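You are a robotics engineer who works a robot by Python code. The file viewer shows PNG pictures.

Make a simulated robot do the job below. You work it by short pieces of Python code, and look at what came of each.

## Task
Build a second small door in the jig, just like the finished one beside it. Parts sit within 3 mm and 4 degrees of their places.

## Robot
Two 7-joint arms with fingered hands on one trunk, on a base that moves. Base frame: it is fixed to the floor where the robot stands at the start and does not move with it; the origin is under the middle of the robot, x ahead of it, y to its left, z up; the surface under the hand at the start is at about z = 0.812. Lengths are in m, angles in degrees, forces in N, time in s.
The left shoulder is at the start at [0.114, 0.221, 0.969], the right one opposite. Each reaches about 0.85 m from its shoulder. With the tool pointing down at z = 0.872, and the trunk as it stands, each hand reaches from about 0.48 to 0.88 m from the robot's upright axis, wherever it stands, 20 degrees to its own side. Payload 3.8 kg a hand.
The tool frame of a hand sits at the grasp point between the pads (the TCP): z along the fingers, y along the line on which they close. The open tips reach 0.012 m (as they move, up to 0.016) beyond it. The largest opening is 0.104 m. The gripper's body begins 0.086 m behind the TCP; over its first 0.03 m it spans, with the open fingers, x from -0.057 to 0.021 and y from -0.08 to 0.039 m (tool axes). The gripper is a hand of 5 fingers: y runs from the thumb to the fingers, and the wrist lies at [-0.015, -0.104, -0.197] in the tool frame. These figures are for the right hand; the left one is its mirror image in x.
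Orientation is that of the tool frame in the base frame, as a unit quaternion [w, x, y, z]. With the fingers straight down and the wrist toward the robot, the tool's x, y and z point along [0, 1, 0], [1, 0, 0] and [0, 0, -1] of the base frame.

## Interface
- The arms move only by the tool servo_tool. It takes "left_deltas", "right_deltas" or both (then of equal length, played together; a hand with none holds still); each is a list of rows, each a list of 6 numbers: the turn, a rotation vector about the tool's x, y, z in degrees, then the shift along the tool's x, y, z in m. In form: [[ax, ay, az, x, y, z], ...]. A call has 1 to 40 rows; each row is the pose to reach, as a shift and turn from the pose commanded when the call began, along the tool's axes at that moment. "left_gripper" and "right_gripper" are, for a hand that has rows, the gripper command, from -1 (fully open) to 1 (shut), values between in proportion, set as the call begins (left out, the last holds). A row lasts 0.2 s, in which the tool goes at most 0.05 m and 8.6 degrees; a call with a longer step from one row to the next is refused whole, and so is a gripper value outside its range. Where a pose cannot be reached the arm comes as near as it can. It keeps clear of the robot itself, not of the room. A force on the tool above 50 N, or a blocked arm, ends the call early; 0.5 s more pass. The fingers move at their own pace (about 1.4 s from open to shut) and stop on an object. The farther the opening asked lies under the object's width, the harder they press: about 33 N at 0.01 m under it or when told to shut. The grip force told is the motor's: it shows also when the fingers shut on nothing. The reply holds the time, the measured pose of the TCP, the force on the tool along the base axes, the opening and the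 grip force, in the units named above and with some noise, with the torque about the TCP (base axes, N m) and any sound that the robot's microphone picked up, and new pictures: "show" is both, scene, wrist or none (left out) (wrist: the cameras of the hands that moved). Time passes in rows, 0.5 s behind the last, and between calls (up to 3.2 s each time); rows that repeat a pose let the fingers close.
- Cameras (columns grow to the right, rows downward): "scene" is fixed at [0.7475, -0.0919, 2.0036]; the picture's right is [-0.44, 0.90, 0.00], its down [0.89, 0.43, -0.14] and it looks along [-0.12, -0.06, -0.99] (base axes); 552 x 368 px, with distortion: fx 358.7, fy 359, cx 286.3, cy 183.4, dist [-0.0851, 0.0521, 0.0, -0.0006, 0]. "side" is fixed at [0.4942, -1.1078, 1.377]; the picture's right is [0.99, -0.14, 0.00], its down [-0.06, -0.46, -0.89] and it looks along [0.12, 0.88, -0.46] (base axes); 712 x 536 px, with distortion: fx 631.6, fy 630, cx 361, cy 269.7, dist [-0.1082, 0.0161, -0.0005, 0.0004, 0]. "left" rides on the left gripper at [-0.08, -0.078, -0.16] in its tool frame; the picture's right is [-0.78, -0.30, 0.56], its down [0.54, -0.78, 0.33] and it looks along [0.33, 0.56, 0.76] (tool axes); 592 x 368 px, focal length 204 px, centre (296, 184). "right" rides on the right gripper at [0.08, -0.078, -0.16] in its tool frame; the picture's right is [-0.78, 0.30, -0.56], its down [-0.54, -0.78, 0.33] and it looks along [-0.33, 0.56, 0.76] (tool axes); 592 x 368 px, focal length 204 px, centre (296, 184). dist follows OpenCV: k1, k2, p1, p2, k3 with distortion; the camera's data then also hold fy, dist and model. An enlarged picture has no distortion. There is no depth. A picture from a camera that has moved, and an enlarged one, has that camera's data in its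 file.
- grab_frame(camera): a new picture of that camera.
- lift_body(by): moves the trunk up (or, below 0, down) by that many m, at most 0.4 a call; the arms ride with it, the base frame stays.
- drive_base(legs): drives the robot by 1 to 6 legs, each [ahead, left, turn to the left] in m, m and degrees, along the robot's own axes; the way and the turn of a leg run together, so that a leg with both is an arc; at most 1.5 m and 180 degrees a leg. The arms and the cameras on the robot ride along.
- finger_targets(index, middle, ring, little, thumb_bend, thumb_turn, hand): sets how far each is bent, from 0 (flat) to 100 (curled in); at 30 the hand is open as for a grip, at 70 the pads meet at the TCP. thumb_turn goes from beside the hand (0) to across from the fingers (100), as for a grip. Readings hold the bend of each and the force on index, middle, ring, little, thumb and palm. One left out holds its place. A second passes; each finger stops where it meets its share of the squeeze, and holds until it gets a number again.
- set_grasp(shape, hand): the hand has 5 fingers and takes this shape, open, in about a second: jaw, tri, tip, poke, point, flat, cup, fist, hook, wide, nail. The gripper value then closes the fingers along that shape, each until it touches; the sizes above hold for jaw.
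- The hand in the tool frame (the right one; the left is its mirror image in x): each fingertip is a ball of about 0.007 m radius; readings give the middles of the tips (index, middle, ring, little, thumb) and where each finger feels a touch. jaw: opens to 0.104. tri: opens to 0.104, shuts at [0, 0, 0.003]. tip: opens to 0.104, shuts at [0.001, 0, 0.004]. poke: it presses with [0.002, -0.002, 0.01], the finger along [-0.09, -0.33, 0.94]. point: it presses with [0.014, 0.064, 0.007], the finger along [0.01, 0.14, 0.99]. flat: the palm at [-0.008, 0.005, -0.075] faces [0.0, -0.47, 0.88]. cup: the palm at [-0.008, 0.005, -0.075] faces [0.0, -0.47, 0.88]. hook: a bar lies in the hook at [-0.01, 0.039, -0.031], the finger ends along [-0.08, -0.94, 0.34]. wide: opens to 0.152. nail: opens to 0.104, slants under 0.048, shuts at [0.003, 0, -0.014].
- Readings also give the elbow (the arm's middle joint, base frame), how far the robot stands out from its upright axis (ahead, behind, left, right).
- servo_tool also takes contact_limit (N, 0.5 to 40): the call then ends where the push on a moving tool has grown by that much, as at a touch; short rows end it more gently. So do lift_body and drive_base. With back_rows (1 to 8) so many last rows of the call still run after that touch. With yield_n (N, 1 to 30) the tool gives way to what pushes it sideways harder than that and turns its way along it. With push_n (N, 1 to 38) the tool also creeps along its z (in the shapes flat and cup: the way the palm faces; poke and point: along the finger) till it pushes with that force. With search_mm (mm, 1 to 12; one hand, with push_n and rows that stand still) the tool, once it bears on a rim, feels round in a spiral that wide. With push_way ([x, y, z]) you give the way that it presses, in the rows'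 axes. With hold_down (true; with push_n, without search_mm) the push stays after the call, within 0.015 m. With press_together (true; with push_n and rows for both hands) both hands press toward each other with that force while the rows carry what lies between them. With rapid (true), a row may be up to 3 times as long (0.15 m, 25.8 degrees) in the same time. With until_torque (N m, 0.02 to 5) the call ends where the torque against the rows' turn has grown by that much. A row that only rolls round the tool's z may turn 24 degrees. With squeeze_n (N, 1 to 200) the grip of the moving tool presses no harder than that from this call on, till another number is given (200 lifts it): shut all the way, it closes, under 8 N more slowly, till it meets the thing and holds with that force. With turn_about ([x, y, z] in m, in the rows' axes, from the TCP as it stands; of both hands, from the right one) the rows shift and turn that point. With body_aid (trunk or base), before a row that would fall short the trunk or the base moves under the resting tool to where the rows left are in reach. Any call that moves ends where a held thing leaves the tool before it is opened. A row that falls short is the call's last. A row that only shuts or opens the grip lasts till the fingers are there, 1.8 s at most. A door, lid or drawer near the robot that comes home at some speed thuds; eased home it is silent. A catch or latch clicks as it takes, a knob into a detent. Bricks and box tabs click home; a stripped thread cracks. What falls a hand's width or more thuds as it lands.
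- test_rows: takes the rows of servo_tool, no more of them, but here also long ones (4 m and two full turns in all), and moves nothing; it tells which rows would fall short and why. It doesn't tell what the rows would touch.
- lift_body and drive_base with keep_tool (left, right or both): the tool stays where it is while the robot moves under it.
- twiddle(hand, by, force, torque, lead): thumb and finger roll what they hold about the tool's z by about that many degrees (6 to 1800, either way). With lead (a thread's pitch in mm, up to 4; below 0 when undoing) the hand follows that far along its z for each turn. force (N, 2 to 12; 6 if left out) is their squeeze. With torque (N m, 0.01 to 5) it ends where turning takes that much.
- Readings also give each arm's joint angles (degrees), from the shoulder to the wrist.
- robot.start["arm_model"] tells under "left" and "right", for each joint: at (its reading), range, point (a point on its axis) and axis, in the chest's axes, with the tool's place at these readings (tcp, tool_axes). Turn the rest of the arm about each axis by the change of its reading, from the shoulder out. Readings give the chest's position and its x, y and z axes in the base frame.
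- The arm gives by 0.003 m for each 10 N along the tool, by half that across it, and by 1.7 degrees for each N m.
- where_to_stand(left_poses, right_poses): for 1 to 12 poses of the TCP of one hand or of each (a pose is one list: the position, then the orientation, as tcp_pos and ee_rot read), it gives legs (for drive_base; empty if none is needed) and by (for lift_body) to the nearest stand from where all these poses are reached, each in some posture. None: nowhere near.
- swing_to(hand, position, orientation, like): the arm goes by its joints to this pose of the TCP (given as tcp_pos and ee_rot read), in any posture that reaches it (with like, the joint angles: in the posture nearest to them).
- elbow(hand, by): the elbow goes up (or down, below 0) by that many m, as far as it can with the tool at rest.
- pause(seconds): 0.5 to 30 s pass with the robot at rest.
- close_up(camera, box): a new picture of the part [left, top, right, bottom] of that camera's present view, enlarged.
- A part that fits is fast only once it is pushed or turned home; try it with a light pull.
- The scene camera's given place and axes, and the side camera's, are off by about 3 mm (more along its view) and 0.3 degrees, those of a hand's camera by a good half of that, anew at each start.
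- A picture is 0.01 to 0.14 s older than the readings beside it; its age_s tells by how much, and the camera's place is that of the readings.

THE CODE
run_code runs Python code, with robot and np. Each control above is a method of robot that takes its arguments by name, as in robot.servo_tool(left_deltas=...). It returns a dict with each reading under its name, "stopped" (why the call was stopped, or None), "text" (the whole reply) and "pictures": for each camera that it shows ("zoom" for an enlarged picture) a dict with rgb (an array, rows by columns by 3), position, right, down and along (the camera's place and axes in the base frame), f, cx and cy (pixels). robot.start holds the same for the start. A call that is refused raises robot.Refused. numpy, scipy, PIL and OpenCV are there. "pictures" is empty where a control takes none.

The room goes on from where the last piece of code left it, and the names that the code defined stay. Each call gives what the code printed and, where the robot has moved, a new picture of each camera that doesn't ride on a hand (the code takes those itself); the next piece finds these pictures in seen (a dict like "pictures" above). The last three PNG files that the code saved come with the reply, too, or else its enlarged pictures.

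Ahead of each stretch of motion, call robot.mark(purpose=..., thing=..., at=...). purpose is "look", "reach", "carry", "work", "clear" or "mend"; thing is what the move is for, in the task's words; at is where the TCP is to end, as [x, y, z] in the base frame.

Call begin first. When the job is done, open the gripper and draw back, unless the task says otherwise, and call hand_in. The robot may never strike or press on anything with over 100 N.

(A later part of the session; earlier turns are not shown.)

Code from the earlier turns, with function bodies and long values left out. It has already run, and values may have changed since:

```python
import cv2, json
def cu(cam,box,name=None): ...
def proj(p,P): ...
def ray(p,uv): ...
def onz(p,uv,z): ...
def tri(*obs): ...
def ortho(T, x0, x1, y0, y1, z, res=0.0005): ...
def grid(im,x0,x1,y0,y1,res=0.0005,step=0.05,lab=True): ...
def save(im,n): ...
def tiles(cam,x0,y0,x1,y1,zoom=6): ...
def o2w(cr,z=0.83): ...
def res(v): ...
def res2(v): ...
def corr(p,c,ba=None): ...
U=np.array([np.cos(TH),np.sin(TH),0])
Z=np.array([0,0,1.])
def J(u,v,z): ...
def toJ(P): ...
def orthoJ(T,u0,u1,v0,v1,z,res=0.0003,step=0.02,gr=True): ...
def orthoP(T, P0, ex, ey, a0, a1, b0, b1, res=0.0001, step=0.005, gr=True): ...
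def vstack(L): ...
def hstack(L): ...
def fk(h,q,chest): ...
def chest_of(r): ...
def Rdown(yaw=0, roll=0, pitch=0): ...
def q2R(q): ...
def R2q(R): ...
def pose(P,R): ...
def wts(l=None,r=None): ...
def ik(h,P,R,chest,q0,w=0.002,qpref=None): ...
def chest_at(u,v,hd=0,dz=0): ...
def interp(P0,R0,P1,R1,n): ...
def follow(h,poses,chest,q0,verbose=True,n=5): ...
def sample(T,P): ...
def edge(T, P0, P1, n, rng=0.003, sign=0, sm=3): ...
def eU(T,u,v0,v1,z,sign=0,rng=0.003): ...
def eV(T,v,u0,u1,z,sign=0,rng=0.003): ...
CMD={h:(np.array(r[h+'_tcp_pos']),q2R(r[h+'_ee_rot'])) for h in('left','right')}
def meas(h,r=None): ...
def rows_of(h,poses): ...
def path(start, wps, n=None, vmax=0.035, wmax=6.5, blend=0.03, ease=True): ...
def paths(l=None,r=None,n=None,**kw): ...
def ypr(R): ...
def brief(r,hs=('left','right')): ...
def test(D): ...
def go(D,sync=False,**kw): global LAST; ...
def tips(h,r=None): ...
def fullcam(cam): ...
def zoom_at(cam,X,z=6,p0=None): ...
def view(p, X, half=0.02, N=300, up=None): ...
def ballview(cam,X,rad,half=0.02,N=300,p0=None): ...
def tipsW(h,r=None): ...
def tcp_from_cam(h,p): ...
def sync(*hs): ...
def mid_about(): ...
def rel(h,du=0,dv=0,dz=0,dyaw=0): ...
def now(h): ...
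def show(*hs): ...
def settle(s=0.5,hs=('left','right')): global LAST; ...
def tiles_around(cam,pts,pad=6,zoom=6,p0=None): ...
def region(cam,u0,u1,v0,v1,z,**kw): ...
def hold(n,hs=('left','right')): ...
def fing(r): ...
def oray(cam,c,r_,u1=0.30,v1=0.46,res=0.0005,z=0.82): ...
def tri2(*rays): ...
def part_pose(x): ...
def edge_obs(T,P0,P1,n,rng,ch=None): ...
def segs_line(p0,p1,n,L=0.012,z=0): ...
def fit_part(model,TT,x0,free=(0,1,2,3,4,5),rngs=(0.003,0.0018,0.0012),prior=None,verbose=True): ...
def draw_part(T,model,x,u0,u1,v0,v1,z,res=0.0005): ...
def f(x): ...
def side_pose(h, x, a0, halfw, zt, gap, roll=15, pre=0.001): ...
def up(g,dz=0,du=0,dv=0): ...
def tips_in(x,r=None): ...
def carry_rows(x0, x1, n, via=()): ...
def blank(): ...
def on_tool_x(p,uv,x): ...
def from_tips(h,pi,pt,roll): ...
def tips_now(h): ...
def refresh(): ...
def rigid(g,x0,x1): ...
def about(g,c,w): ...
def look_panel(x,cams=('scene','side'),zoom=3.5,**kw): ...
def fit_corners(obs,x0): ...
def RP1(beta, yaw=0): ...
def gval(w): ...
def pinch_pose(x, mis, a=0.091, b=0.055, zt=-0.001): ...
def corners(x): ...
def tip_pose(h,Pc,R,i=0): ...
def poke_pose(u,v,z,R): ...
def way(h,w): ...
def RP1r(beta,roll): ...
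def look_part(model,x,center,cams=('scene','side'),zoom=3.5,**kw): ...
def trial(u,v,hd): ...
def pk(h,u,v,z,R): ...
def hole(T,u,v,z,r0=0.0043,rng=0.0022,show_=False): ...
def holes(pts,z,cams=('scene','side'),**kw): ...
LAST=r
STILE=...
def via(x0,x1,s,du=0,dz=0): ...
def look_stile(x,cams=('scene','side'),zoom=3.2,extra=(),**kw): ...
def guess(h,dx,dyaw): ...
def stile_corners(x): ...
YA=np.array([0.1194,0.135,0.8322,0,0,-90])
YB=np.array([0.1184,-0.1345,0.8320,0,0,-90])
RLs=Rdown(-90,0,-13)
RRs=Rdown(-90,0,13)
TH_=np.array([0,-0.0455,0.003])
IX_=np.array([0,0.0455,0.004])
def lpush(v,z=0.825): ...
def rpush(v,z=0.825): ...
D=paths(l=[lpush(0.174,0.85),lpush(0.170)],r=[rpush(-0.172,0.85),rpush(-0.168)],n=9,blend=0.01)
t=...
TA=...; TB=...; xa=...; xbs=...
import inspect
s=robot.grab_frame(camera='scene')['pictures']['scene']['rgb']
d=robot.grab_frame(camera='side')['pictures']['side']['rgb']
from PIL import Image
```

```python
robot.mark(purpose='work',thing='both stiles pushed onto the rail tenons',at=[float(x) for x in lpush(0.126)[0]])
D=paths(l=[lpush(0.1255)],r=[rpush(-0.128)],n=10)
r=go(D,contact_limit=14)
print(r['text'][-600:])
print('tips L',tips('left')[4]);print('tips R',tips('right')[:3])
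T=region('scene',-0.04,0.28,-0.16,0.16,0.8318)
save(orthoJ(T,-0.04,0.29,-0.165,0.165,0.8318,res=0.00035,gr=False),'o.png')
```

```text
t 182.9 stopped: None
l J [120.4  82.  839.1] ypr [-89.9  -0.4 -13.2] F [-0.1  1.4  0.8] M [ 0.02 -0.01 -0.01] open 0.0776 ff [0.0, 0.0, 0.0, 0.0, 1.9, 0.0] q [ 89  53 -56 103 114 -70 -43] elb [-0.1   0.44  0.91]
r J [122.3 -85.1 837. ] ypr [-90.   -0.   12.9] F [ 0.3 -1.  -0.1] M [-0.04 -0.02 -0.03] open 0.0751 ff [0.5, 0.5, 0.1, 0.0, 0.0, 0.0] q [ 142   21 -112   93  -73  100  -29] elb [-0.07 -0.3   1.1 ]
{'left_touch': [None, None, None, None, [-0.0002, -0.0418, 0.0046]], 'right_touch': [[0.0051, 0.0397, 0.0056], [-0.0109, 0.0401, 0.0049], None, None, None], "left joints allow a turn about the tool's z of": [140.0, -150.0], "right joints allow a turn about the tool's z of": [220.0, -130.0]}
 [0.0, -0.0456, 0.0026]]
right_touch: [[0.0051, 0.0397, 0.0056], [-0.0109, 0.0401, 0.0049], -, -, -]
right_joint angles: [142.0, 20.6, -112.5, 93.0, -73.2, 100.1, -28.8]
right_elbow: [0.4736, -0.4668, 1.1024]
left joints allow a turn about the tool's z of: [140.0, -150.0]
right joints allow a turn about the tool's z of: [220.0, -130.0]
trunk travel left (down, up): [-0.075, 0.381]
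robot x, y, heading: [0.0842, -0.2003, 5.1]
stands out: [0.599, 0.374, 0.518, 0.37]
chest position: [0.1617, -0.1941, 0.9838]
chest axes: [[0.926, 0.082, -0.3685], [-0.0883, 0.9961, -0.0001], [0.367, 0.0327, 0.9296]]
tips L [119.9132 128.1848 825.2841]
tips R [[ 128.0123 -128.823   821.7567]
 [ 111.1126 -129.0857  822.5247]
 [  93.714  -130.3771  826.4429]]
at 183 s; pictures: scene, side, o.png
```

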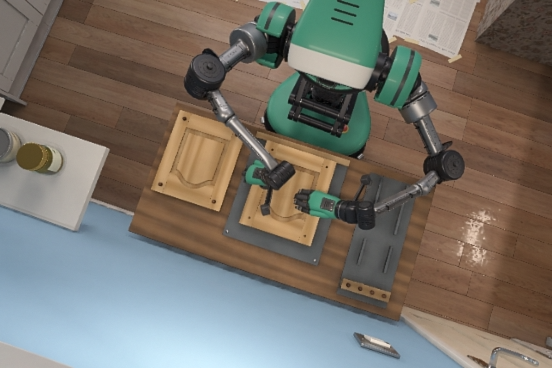

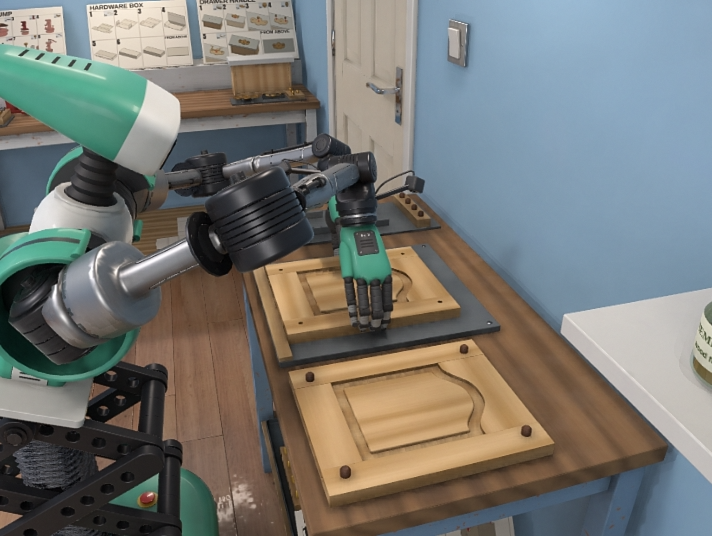

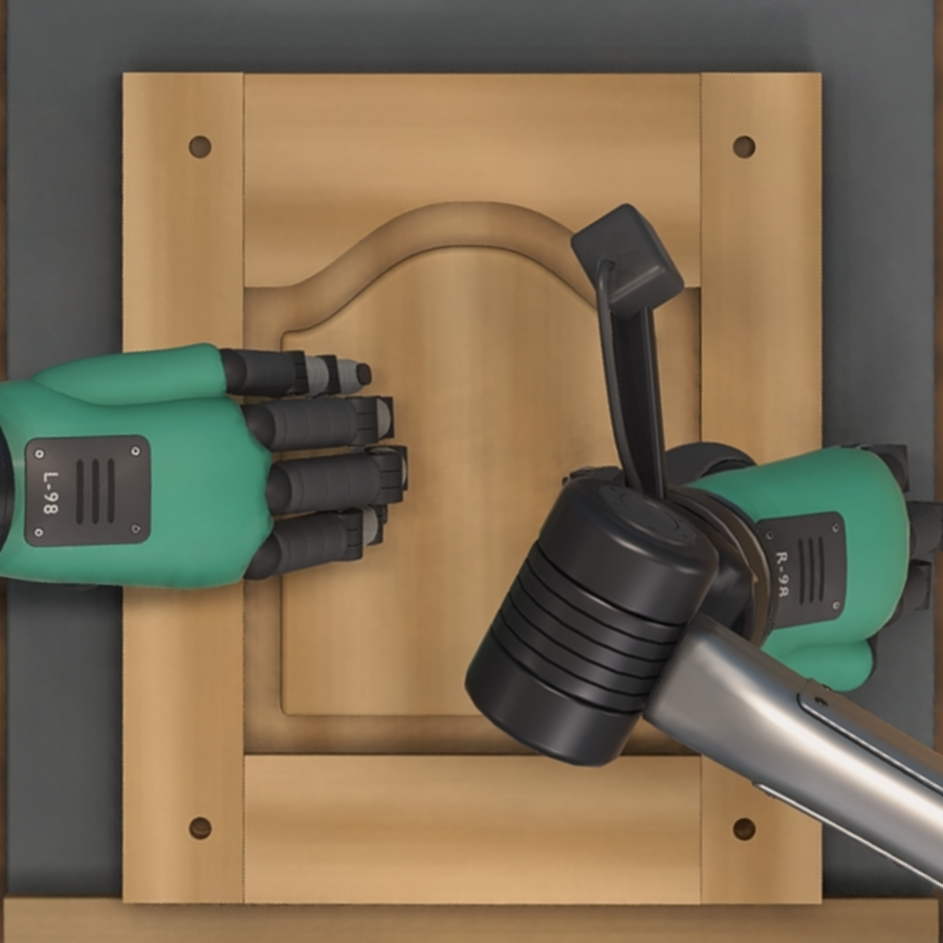

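```python
HP=[(0.0,0.095),(0.2384,0.095),(0.0,-0.0955),(0.2384,-0.0955)]
o=holes(HP,0.8318,r0=0.004)
ims=[]
for u,v in HP:
    p=zoom_at('scene',J(u,v,0.8318))
    ims.append(orthoJ([p],u-0.03,u+0.03,v-0.03,v+0.03,0.8318,res=0.00012,gr=False)[:500,:500])
save(vstack([hstack([ims[1],ims[3]]),hstack([ims[0],ims[2]])]),'o.png')
```

```text
(0, 95) {'scene': array([ 0.13, 95.21,  7.84,  0.01]), 'side': array([ 0.34, 95.66,  7.82,  0.  ])}
(238, 95) {'scene': array([238.65,  95.07,   7.86,   0.  ]), 'side': array([238.88,  95.41,   7.86,   0.01])}
(0, -96) {'scene': array([ -0.12, -95.31,   7.79,   0.01]), 'side': array([  0.23, -94.6 ,   7.86,   0.01])}
(238, -96) {'scene': array([238.52, -95.26,   7.87,   0.  ]), 'side': array([238.62, -95.05,   7.83,   0.  ])}
at 183 s; pictures: o.png
```

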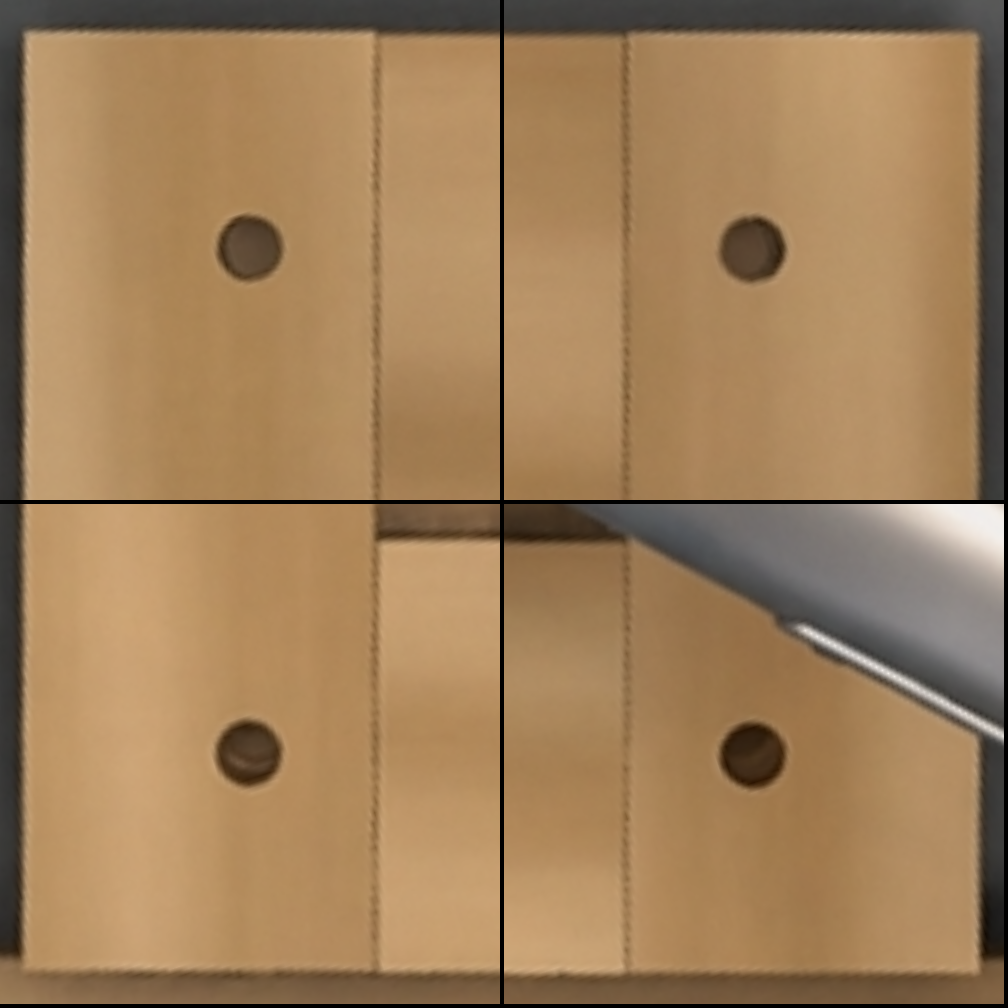

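```python
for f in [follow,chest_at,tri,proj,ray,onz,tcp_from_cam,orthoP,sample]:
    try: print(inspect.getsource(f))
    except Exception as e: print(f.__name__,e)
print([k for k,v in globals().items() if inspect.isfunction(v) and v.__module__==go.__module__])
print('side cam',toJ(fullcam('side')['position']),'scene',toJ(fullcam('scene')['position']))
PG=[(0.3445,0.2755),(0.344,0.3155),(0.3435,0.3555),(0.343,0.3955)]
p=zoom_at('scene',J(0.344,0.335,0.835))
a=orthoJ([p],0.315,0.375,0.25,0.42,0.8376,res=0.00016,step=0.01)
p2=zoom_at('side',J(0.344,0.335,0.835))
save(vstack([a,p2['rgb']]),'o.png')
```

```text
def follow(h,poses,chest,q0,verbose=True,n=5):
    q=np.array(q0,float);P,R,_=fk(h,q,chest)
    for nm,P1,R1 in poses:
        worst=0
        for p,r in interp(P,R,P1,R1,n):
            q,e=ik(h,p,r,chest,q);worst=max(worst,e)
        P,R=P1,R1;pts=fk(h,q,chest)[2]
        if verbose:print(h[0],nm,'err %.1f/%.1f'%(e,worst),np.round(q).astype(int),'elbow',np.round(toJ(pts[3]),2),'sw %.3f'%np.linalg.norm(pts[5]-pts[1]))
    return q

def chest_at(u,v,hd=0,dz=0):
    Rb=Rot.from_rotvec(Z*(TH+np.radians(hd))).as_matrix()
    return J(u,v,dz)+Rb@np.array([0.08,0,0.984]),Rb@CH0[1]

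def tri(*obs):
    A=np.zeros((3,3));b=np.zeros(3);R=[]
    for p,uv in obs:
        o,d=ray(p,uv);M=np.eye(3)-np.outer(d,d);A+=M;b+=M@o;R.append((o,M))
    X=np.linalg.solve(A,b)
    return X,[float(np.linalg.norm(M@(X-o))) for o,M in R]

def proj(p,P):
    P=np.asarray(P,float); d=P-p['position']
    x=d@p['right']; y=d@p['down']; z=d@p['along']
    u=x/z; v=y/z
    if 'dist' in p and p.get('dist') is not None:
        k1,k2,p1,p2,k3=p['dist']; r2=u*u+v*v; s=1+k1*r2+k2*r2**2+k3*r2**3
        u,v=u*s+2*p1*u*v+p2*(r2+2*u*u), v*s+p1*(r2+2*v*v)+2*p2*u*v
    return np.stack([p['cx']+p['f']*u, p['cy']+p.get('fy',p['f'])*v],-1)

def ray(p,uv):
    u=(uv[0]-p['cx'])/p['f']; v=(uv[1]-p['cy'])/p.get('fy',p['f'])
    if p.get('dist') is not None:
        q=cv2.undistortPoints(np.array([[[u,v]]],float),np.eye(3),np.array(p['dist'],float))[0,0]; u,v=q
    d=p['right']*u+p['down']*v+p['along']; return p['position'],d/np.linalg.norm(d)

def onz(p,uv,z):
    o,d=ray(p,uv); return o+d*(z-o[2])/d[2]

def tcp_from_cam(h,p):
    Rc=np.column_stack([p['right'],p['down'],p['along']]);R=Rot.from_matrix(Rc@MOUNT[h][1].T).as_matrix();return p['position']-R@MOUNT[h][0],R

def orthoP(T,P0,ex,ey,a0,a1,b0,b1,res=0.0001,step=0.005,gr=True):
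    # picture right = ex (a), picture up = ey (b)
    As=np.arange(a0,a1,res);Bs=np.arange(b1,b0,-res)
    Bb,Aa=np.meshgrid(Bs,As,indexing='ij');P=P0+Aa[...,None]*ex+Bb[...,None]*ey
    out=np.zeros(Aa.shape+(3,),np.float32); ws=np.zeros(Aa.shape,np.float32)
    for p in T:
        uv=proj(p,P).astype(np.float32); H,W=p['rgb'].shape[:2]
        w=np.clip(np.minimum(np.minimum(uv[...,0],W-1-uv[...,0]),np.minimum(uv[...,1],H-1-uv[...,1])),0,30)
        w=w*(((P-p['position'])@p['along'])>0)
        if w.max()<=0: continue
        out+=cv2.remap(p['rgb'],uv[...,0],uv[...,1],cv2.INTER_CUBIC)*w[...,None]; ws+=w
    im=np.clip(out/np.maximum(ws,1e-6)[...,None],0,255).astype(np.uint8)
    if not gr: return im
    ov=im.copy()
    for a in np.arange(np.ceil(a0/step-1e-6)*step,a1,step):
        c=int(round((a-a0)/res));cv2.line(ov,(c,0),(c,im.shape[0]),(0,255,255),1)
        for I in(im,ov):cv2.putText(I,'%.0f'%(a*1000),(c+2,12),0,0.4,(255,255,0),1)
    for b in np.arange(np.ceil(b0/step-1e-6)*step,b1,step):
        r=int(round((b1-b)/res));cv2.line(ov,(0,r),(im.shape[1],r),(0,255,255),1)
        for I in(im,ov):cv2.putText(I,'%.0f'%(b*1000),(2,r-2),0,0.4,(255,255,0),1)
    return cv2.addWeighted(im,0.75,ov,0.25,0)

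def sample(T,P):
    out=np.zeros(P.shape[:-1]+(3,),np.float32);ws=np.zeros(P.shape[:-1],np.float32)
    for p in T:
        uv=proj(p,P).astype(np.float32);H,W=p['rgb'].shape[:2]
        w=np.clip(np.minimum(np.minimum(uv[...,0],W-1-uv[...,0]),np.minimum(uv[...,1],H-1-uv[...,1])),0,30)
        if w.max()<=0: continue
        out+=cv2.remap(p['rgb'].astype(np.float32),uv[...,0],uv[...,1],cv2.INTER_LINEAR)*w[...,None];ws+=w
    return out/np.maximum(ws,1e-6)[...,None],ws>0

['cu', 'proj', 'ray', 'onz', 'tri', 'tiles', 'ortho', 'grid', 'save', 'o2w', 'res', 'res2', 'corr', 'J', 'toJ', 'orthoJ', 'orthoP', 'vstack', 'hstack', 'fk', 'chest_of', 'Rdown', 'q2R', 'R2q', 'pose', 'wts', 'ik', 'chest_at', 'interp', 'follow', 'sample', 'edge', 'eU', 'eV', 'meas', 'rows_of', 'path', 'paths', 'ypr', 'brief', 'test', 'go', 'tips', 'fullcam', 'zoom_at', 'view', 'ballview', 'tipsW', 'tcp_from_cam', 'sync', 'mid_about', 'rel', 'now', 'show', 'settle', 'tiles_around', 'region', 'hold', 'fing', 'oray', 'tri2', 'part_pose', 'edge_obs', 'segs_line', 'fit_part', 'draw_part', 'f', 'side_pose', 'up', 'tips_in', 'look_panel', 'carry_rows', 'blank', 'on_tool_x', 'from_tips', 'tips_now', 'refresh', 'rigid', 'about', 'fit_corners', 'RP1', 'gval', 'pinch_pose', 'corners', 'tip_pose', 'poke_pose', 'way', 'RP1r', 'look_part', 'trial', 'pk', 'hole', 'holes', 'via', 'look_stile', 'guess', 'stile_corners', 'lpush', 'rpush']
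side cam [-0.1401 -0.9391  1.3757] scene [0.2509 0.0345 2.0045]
at 183 s; pictures: o.png
```

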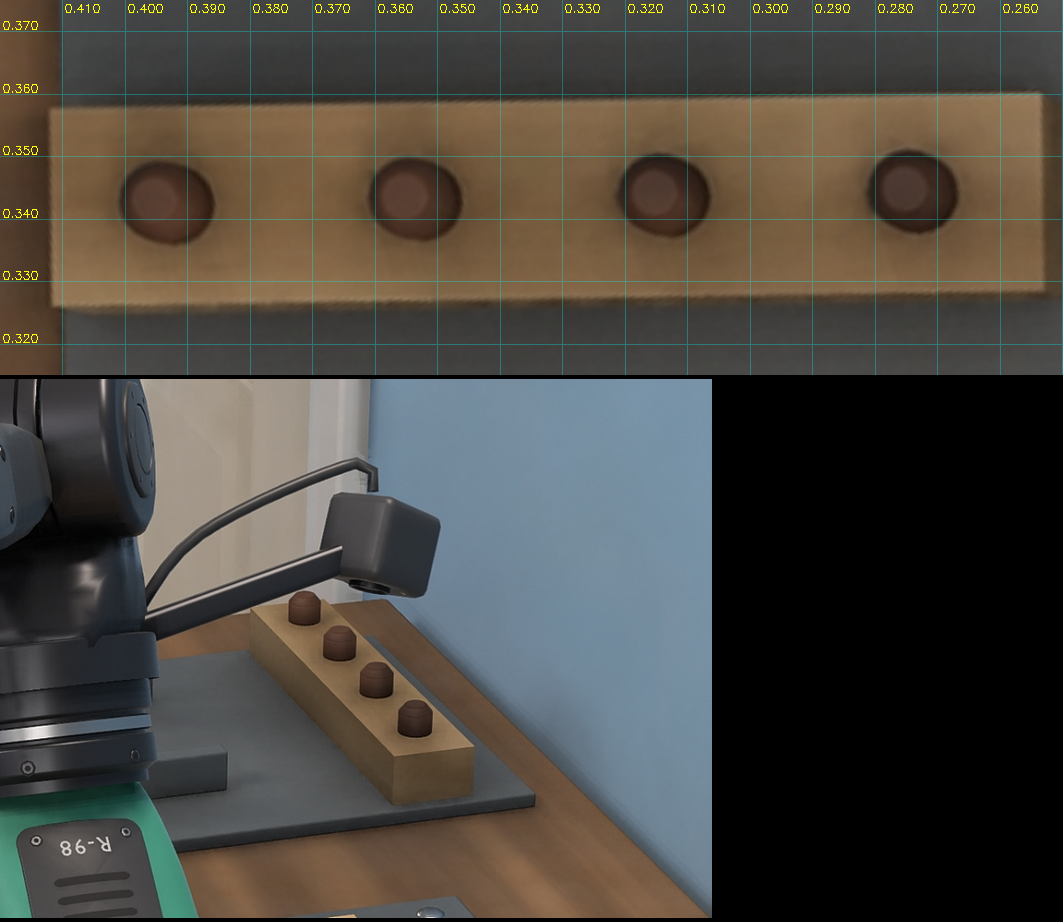

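```python
PG=[(0.3448,0.2753),(0.3443,0.3153),(0.3438,0.3554),(0.3432,0.3954)]
ch=chest_of(LAST) if True else None
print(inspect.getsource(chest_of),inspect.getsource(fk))
ql=LAST['left_joint angles'];qr=LAST['right_joint angles']
Pl,Rl=CMD['left'];Pr,Rr=CMD['right']
lw=[up(CMD['left'],0.012,0,0.008),up(CMD['left'],0.05,0.02,0.03),(J(0.335,0.388,0.885),Rdown(0))]
q=follow('left',[('a',*lw[1]),('hover',*lw[2]),('peg',J(0.343,0.393,0.839),Rdown(0)),('up',J(0.343,0.393,0.875),Rdown(0)),('FL',J(0.238,0.093,0.845),Rdown(0)),('FR',J(0.238,-0.097,0.845),Rdown(-15)),('NR',J(0.0,-0.097,0.845),Rdown(-35)),('NL',J(0.0,0.095,0.845),Rdown(-70))],ch,ql)
for pr,yaw in [((-0.12,-0.45,0.92),-60),((-0.15,-0.5,0.92),-50),((-0.2,-0.52,0.92),-60),((-0.05,-0.42,0.92),-50)]:
    q=follow('right',[('a',*up(CMD['right'],0.05,0,-0.03)),('park',J(*pr),Rdown(yaw))],ch,qr)
    pts=fk('right',q,ch)[2]
    print(np.round(proj(fullcam('side'),np.array(pts)[[1,3,5]])),np.round(proj(fullcam('side'),J(*pr))))
print(np.round(proj(fullcam('side'),np.array([J(u,v,0.832) for u,v in HP]))))
```

```text
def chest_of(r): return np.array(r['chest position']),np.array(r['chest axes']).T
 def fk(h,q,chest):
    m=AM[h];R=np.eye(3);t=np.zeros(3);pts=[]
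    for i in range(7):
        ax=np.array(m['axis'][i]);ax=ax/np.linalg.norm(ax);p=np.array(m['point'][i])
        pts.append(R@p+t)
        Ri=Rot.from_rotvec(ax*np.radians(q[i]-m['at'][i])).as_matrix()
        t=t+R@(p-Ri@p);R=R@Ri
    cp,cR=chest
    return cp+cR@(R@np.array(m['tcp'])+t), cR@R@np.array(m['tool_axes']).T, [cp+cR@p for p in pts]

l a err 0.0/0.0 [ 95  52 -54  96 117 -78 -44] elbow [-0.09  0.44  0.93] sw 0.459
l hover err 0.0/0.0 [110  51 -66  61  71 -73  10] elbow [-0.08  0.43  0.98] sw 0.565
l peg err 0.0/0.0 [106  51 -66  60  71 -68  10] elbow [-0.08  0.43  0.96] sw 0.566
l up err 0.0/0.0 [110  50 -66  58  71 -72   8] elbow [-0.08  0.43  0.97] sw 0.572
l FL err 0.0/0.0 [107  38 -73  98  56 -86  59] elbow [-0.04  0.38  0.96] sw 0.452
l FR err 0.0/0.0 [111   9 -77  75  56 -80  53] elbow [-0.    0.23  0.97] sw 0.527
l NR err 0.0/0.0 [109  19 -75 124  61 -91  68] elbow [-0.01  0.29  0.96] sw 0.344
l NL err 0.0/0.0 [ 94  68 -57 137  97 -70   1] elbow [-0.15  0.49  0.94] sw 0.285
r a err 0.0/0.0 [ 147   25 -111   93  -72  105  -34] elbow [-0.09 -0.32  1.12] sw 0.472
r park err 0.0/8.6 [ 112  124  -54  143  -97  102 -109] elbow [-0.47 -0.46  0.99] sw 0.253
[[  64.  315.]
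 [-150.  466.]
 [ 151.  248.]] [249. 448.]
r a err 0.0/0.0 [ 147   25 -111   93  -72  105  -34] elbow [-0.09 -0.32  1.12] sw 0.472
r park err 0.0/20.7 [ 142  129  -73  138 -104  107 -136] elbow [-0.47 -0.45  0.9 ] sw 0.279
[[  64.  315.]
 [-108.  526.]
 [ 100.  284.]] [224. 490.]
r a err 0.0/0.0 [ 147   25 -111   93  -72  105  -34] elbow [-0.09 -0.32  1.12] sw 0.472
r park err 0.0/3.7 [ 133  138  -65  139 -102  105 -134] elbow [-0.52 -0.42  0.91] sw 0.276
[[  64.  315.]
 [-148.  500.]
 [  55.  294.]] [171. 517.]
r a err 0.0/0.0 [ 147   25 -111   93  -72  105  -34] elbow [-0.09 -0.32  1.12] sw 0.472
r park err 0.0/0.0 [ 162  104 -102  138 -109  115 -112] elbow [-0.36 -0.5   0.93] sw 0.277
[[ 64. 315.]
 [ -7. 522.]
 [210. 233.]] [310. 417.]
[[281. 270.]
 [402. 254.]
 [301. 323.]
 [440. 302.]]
at 183 s; pictures: none, as the robot has not moved
```

```python
def segd(a,b,c,d):
    ts=np.linspace(0,1,40)[:,None];A=a+(b-a)*ts;B=c+(d-c)*np.linspace(0,1,200)[:,None]
    return np.linalg.norm(A[:,None]-B[None],axis=2).min()
cs=fullcam('side')['position']
for pr,yaw,roll in [((-0.10,-0.50,0.90),-40,0),((-0.12,-0.55,0.90),-50,0),((-0.15,-0.58,0.90),-60,0),((-0.1,-0.45,0.90),-40,15),((-0.05,-0.42,0.90),-30,25),((-0.12,-0.5,0.88),-60,15),((-0.17,-0.56,0.88),-70,0)]:
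    R=Rdown(yaw,roll);P=J(*pr)
    q=follow('right',[('a',*up(CMD['right'],0.05,0,-0.03)),('park',P,R)],ch,qr,verbose=False)
    Pf,Rf,pts=fk('right',q,ch)
    cam=P+R@np.array([0.08,-0.078,-0.16])
    cl=[min(segd(a,b,cs,J(u,v,0.835))-r_ for a,b,r_ in[(pts[1],pts[3],0.06),(pts[3],pts[5],0.05),(pts[5],P,0.055),(pts[5],cam,0.025)]) for u,v in HP]
    print(pr,yaw,roll,np.round(q).astype(int),'err %.1f'%(1000*np.linalg.norm(Pf-P)),np.round(cl,3),np.round(toJ(pts[3]),2))
```

```text
(-0.1, -0.5, 0.9) -40 0 [ 163  124  -96  135 -112  109 -145] err 0.0 [0.026 0.142 0.039 0.17 ] [-0.42 -0.46  0.86]
(-0.12, -0.55, 0.9) -50 0 [ 100  136  -60  129  -95   74 -135] err 0.0 [0.037 0.135 0.026 0.155] [-0.51 -0.42  1.02]
(-0.15, -0.58, 0.9) -60 0 [ 105  137  -63  127 -100   80 -131] err 0.0 [0.054 0.141 0.034 0.156] [-0.52 -0.42  1.01]
(-0.1, -0.45, 0.9) -40 15 [ 170  132  -96  140 -104  107 -136] err 0.0 [0.048 0.17  0.064 0.184] [-0.42 -0.44  0.82]
(-0.05, -0.42, 0.9) -30 25 [ 164  129 -100  135  -95   92 -137] err 0.0 [0.026 0.147 0.033 0.146] [-0.42 -0.45  0.84]
(-0.12, -0.5, 0.88) -60 15 [ 164  136  -94  141 -116  107 -127] err 0.0 [0.049 0.157 0.049 0.181] [-0.44 -0.43  0.82]
(-0.17, -0.56, 0.88) -70 0 [ 107  140  -66  135 -105   85 -118] err 0.0 [0.066 0.153 0.042 0.166] [-0.53 -0.41  1.  ]
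at 183 s; pictures: none, as the robot has not moved
```

```python
HOV=(J(0.333,0.389,0.885),Rdown(0))
lw=[up(CMD['left'],0.010,0,0.007),up(CMD['left'],0.055,0.015,0.03),HOV]
PARK=(J(-0.12,-0.55,0.91),Rdown(-52))
rw=[up(CMD['right'],0.010,0,-0.007),up(CMD['right'],0.06,-0.005,-0.03),PARK]
D=paths(l=lw,r=rw,blend=0.02)
print(len(D['left']))
for h in D: print(h,[np.round(toJ(p[0])*1000).astype(int).tolist() for p in D[h][:5]])
test(D)
```

```text
21
left [[119, 84, 841], [120, 90, 851], [126, 99, 867], [134, 111, 889], [146, 129, 893]]
right [[123, -87, 842], [123, -93, 852], [121, -101, 870], [118, -113, 894], [104, -140, 900]]
right hand would fall short: row 13, 14, 15, 16, 17, 18, 19, 20, 21 (row 13: joint 1, 6 at its end (1 is at the shoulder); short by 0.036 m and 3.0 degrees; another posture of the arm reaches the last pose; with body_aid the robot looks for a place from which the rows are in reach)
left fingertips at the last pose, as now bent (base frame): [[0.826, 0.272, 0.879], [0.824, 0.289, 0.879], [0.822, 0.305, 0.883], [0.818, 0.319, 0.896], [0.733, 0.265, 0.88]]
right fingertips at the last pose, as now bent (base frame): [[0.496, -0.748, 0.904], [0.485, -0.76, 0.904], [0.473, -0.772, 0.908], [0.463, -0.784, 0.922], [0.426, -0.688, 0.906]]
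at 183 s; pictures: scene, side
```

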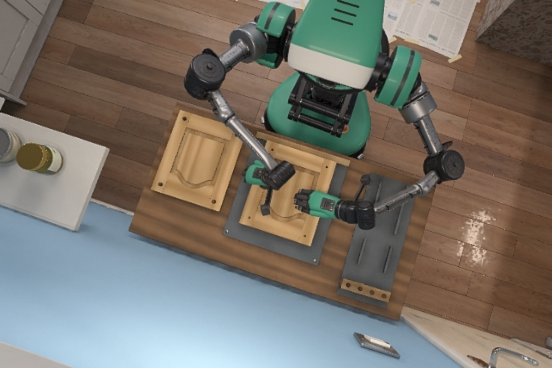

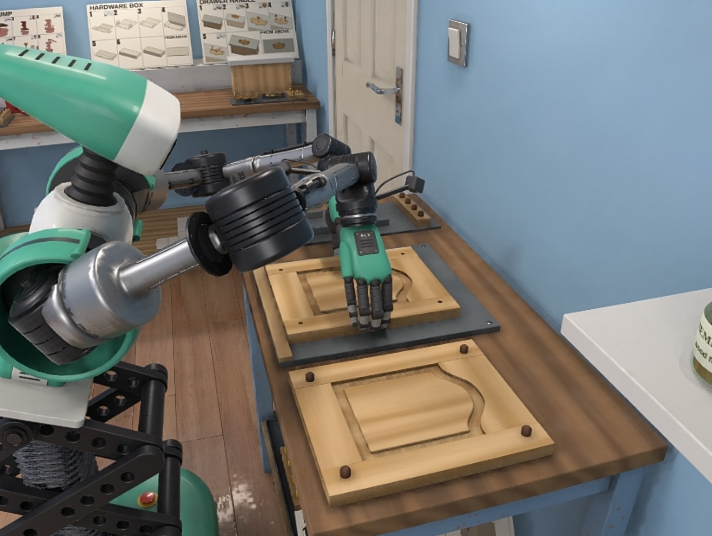

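```python
for pr,yaw,roll,pitch in [((-0.12,-0.60,0.90),-75,0,-25),((-0.10,-0.58,0.89),-60,10,-30),((-0.08,-0.55,0.89),-50,15,-30),((-0.15,-0.62,0.90),-85,0,-20),((-0.05,-0.5,0.89),-40,25,-25)]:
    R=Rdown(yaw,roll,pitch);P=J(*pr)
    rw=[up(CMD['right'],0.010,0,-0.007),up(CMD['right'],0.06,-0.005,-0.03),(P,R)]
    q=follow('right',[('a',*rw[1]),('park',P,R)],ch,qr,verbose=False,n=10)
    Pf,Rf,pts=fk('right',q,ch)
    cam=P+R@np.array([0.08,-0.078,-0.16])
    cl=[min(segd(a,b,cs,J(u,v,0.835))-r_ for a,b,r_ in[(pts[1],pts[3],0.06),(pts[3],pts[5],0.05),(pts[5],P,0.055),(pts[5],cam,0.025)]) for u,v in HP]
    print(pr,yaw,roll,pitch,np.round(q).astype(int),np.round(cl,3),np.round(toJ(pts[3]),2),'cam',np.round(toJ(cam),2))
    print(robot.test_rows(right_deltas=rows_of('right',paths(r=rw,blend=0.02)['right']))['text'].split('\n')[0])
```

```text
(-0.12, -0.6, 0.9) -75 0 -25 [  71  147  -56  140 -129   64  -80] [0.068 0.134 0.021 0.138] [-0.49 -0.38  1.13] cam [-0.08 -0.45  1.01]
right hand would fall short: row 12, 13, 14, 15, 16, 17, 18, 19, 20, 21, 22 (row 12: joint 1, 6 at its end (1 is at the shoulder); short by 0.035 m and 3.0 degrees; another posture of the arm reaches the last pose; with body_aid the robot looks for a place from which the rows are in reach)
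(-0.1, -0.58, 0.89) -60 10 -30 [ 165  147 -104  144 -149   82 -136] [0.082 0.174 0.052 0.185] [-0.46 -0.39  0.78] cam [-0.12 -0.42  1.  ]
right hand would fall short: row 12, 13, 14, 15, 16, 17, 18, 19, 20, 21 (row 12: joint 1, 6 at its end (1 is at the shoulder); short by 0.024 m and 2.0 degrees; the last pose is in reach with the trunk moved by -0.05 m; with body_aid the robot looks for a place from which the rows are in reach)
(-0.08, -0.55, 0.89) -50 15 -30 [ 148  147  -96  144 -134   66 -130] [0.082 0.185 0.063 0.193] [-0.51 -0.38  0.83] cam [-0.14 -0.4   1.01]
right hand would fall short: row 12, 13, 14, 15, 16, 17, 18, 19, 20 (row 12: joint 4, 6 at its end (1 is at the shoulder); short by 0.006 m and 1.0 degrees; the last pose is in reach with the trunk moved by 0.05 m; with body_aid the robot looks for a place from which the rows are in reach)
(-0.15, -0.62, 0.9) -85 0 -20 [  73  145  -56  135 -121   71  -83] [0.071 0.131 0.031 0.131] [-0.49 -0.39  1.12] cam [-0.08 -0.49  1.02]
right hand would fall short: row 11, 12, 13, 14, 15, 16, 17, 18, 19, 20, 21, 22, 23 (row 11: joint 1, 6 at its end (1 is at the shoulder); short by 0.005 m and 0.0 degrees; another posture of the arm reaches the last pose; with body_aid the robot looks for a place from which the rows are in reach)
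(-0.05, -0.5, 0.89) -40 25 -25 [ 157  147 -100  144 -121   68 -135] [0.071 0.182 0.065 0.166] [-0.48 -0.39  0.8 ] cam [-0.14 -0.39  1.03]
right hand would fall short: row 11, 12, 13, 14, 15, 16, 17, 18 (row 11: joint 4 at its end (1 is at the shoulder); short by 0.012 m and 2.0 degrees; the last pose is in reach with the trunk moved by -0.05 m; with body_aid the robot looks for a place from which the rows are in reach)
at 183 s; pictures: scene, side
```

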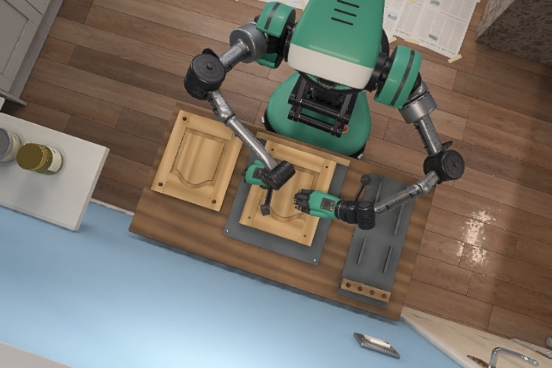

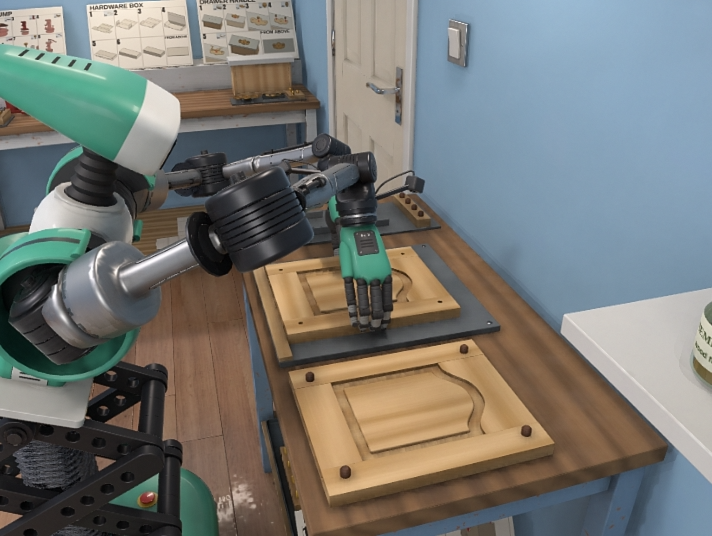

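```python
print('shoulder',toJ(fk('right',qr,ch)[2][1]))
for via_,pr,yaw,roll,pitch in [((0.08,-0.42,0.90),(-0.10,-0.66,0.89),-60,0,0),((0.09,-0.45,0.90),(-0.12,-0.70,0.88),-70,0,0),((0.07,-0.42,0.90),(-0.10,-0.62,0.89),-55,0,0),((0.10,-0.45,0.90),(-0.06,-0.66,0.87),-55,10,-12)]:
    R=Rdown(yaw,roll,pitch);P=J(*pr);vv=(J(*via_),Rdown((yaw-90)/2+8,roll/2,pitch/2+4))
    rw=[up(CMD['right'],0.010,0,-0.007),up(CMD['right'],0.06,0,-0.03),vv,(P,R)]
    q=follow('right',[('a',*rw[1]),('v',*vv),('park',P,R)],ch,qr,verbose=False,n=10)
    Pf,Rf,pts=fk('right',q,ch)
    cam=P+R@np.array([0.08,-0.078,-0.16])
    cl=[min(segd(a,b,cs,J(u,v,0.835))-r_ for a,b,r_ in[(pts[1],pts[3],0.06),(pts[3],pts[5],0.05),(pts[5],P,0.055),(pts[5],cam,0.025)]) for u,v in HP]
    print(pr,yaw,roll,pitch,np.round(q).astype(int),np.round(cl,3),np.round(toJ(pts[3]),2),'cam',np.round(toJ(cam),2),'camvia',np.round(toJ(vv[0]+vv[1]@np.array([0.08,-0.078,-0.16])),2))
    print(robot.test_rows(right_deltas=rows_of('right',paths(r=rw,blend=0.02)['right']))['text'].split('\n')[0])
```

```text
shoulder [-0.3173 -0.2103  0.9693]
(-0.1, -0.66, 0.89) -60 0 0 [ 166  119 -102  108 -130  102 -149] [0.063 0.114 0.039 0.104] [-0.39 -0.48  0.87] cam [-0.07 -0.55  1.05] camvia [ 0.13 -0.33  1.07]
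every row is in reach
(-0.12, -0.7, 0.88) -70 0 0 [ 166  119 -102  102 -136  101 -146] [0.082 0.134 0.061 0.117] [-0.39 -0.48  0.87] cam [-0.07 -0.6   1.04] camvia [ 0.15 -0.36  1.07]
every row is in reach
(-0.1, -0.62, 0.89) -55 0 0 [ 166  122 -101  116 -127  105 -149] [0.06  0.114 0.02  0.114] [-0.4  -0.47  0.86] cam [-0.08 -0.51  1.05] camvia [ 0.11 -0.33  1.07]
every row is in reach
(-0.06, -0.66, 0.87) -55 10 -12 [ 165  128 -105  114 -130   83 -146] [0.103 0.138 0.058 0.127] [-0.42 -0.45  0.84] cam [-0.08 -0.54  1.02] camvia [ 0.12 -0.35  1.06]
every row is in reach
at 183 s; pictures: scene, side
```

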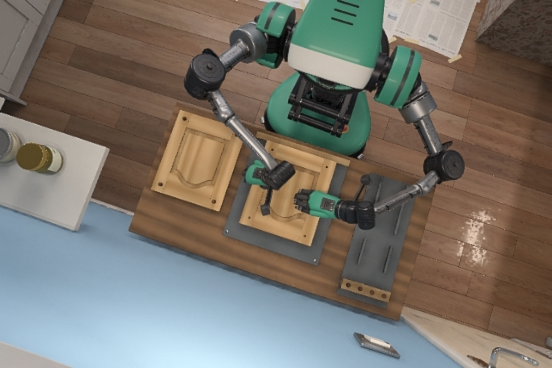

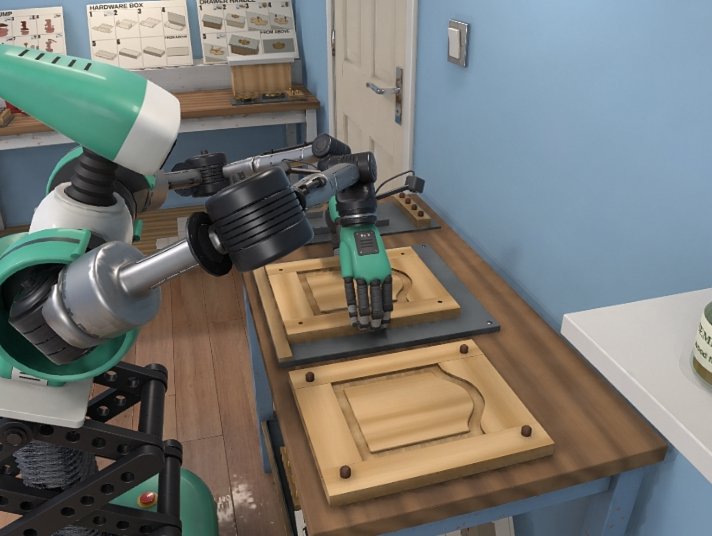

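```python
PARK=(J(-0.065,-0.66,0.875),Rdown(-55,10,-12));vv=(J(0.10,-0.45,0.90),Rdown(-64.5,5,-2))
rw=[up(CMD['right'],0.008,0,-0.008),up(CMD['right'],0.06,0,-0.03),vv,PARK]
lw=[up(CMD['left'],0.008,0,0.008),up(CMD['left'],0.055,0.015,0.03),HOV]
D=paths(l=lw,r=rw,blend=0.015);print(len(D['left']));test(D)
robot.mark(purpose='reach',thing='first peg (right hand draws back from the frame)',at=[float(x) for x in HOV[0]])
r=go(D,left_gripper=gval(0.083),right_gripper=gval(0.083))
if not r['stopped']:
    r=robot.set_grasp(shape='tri',hand='left');LAST=r;brief(r,('left',));print(r['left_fingertips'],r['left_bend']);print(tips('left'))
    pL=robot.grab_frame(camera='left')['pictures']['left']
    z=zoom_at('left',J(0.343,0.38,0.84),2.2,pL)
    z2=zoom_at('side',J(0.343,0.39,0.87),5)
    save(vstack([hstack([pL['rgb'],z['rgb']]),z2['rgb']]),'o.png')
```

```text
25
every row is in reach
left fingertips at the last pose, as now bent (base frame): [[0.826, 0.272, 0.879], [0.824, 0.289, 0.879], [0.822, 0.305, 0.883], [0.818, 0.319, 0.896], [0.733, 0.265, 0.88]]
right fingertips at the last pose, as now bent (base frame): [[0.564, -0.852, 0.88], [0.551, -0.863, 0.877], [0.538, -0.874, 0.878], [0.524, -0.885, 0.889], [0.5, -0.787, 0.861]]
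t 188.4 stopped: None
l J [333.6 389.8 883.2] ypr [-0.  -0.1  0.3] F [ 0.3 -0.6  0. ] M [-0.04  0.03  0.  ] open 0.0846 ff [0.0, 0.0, 0.1, 0.0, 0.1, 0.1] q [110  51 -64  61  70 -74  10] elb [-0.08  0.43  0.97]
r J [ -64.7 -661.   872.5] ypr [-55.1  10.  -12. ] F [ 0.1 -0.4 -1.3] M [-0.03  0.    0.03] open 0.0818 ff [0.1, 0.0, 0.0, 0.0, 0.0, 0.0] q [ 148  126  -96  114 -123   76 -141] elb [-0.45 -0.45  0.88]
{"left joints allow a turn about the tool's z of": [40.0, -80.0], "right joints allow a turn about the tool's z of": [70.0, -20.0]}
t 189.3 stopped: None
l J [333.5 389.8 883.2] ypr [-0.2 -0.1  0.2] F [-0.4 -0.5  0.9] M [-0.07 -0.    0.03] open 0.0967 ff [0.0, 0.0, 0.1, 0.1, 0.1, 0.0] q [110  51 -64  61  70 -74  10] elb [-0.08  0.43  0.97]
[[-0.009, 0.0585, 0.0031], [0.0087, 0.0592, 0.0038], [0.0248, -0.0071, -0.0515], [0.037, -0.0094, -0.0577], [-0.0004, -0.0591, 0.0019]] [31.0, 30.0, 93.0, 93.0, 34.0, 98.0]
[[391.9844 380.5468 879.857 ]
 [392.742  398.2435 879.134 ]
 [326.7377 414.6322 934.7023]
 [324.5063 426.8469 940.8984]
 [274.4208 389.5514 881.5563]]
at 190 s; pictures: scene, side, o.png
```

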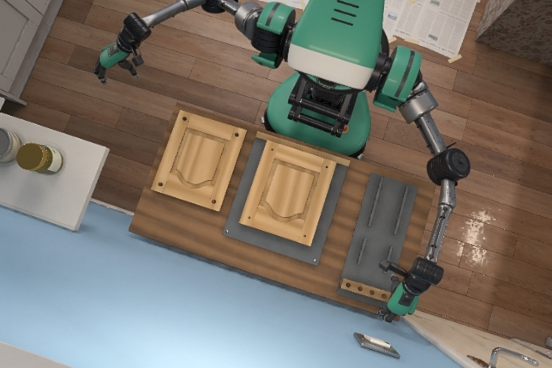

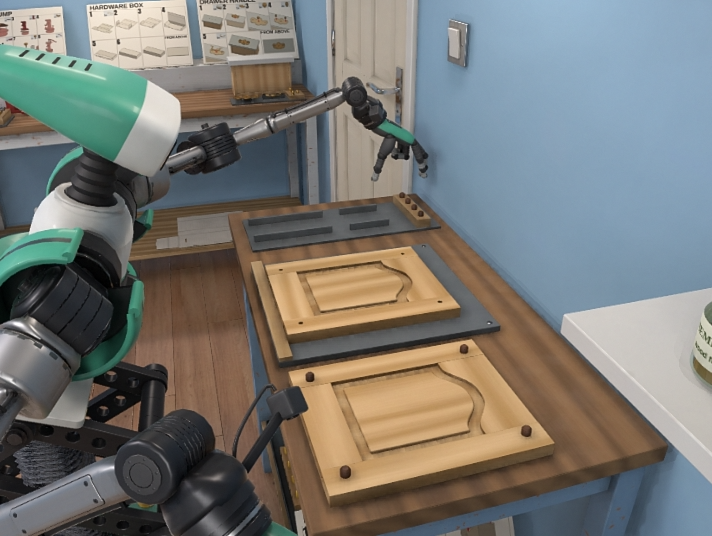

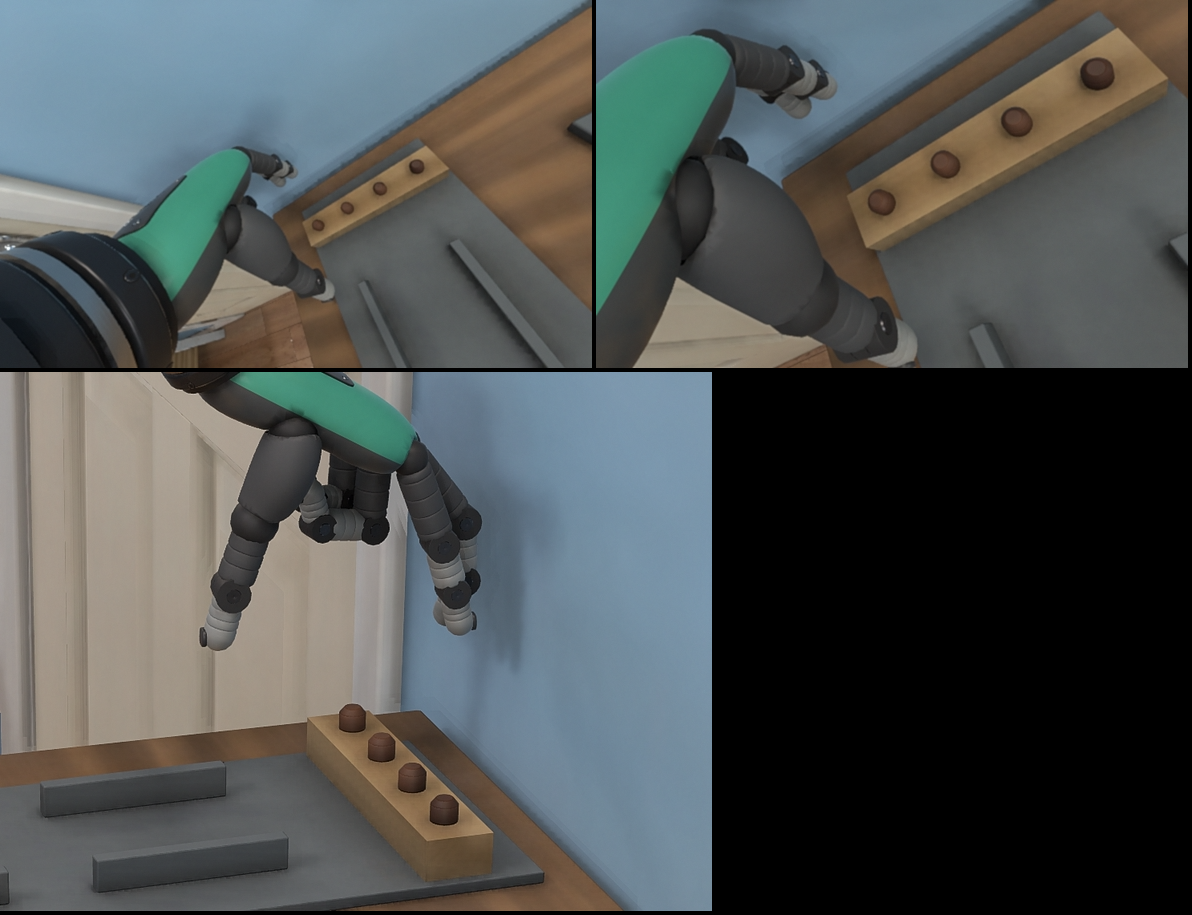

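```python
PROF=[(0.0036,0.011),(0.0065,0.008),(0.0065,0.0)]
def circ(P,ax,r,n=60):
    e1=np.cross(ax,U);e1/=np.linalg.norm(e1);e2=np.cross(ax,e1);t=np.linspace(0,2*np.pi,n)
    return P+r*(np.cos(t)[:,None]*e1+np.sin(t)[:,None]*e2)
def vcam(p,X,half,N,upv=Z):
    # virtual pinhole camera at p's place that looks straight at X
    d=X-p['position'];L=np.linalg.norm(d);d=d/L;ex=np.cross(d,upv);ex/=np.linalg.norm(ex);ey=np.cross(d,ex)
    f=N/2/half*L;c=(N-1)/2;jj,ii=np.meshgrid(np.arange(N),np.arange(N))
    Pw=p['position']+d*L+((jj-c)[...,None]*ex+(ii-c)[...,None]*ey)*L/f
    uv=proj(p,Pw).astype(np.float32)
    return dict(rgb=cv2.remap(p['rgb'],uv[...,0],uv[...,1],cv2.INTER_CUBIC),position=p['position'],right=ex,down=ey,along=d,f=f,cx=c,cy=c)
def poly(im,p,P,col):
    cv2.polylines(im,[np.round(proj(p,P)*16).astype(np.int32)],False,col,1,cv2.LINE_AA,4)
def draw_peg(im,p,P,ax=Z,prof=None,col=(0,255,255)):
    for r_,z_ in (prof or PROF): poly(im,p,circ(P+ax*z_,ax,r_),col)
def draw_ball(im,p,P,r_=0.007,col=(255,0,0)):
    d=P-p['position'];poly(im,p,circ(P,d/np.linalg.norm(d),r_),col)
def bright(im,g=0.6): return (255*(im/255.)**g).astype(np.uint8)
def tipsB(h,r=None):
    r=LAST if r is None else r
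    P,R=meas(h,r);return np.array([P+R@np.array(t) for t in r[h+'_fingertips']])
X=J(*PG[3],0.8266)
ims=[]
for cam in('side','left'):
    p=zoom_at(cam,X+0.005*Z);v=vcam(p,X+0.005*Z,0.018,400);im=bright(v['rgb']);draw_peg(im,v,X);ims.append(im)
im2=[]
TB=tipsB('left')
for cam in('side','left'):
    for k in(0,4):
        p=zoom_at(cam,TB[k]);v=vcam(p,TB[k],0.016,280);im=v['rgb'].copy();draw_ball(im,v,TB[k]);im2.append(im)
save(vstack([hstack(ims),hstack(im2)]),'o.png')
```

```text
at 194 s; pictures: o.png
```

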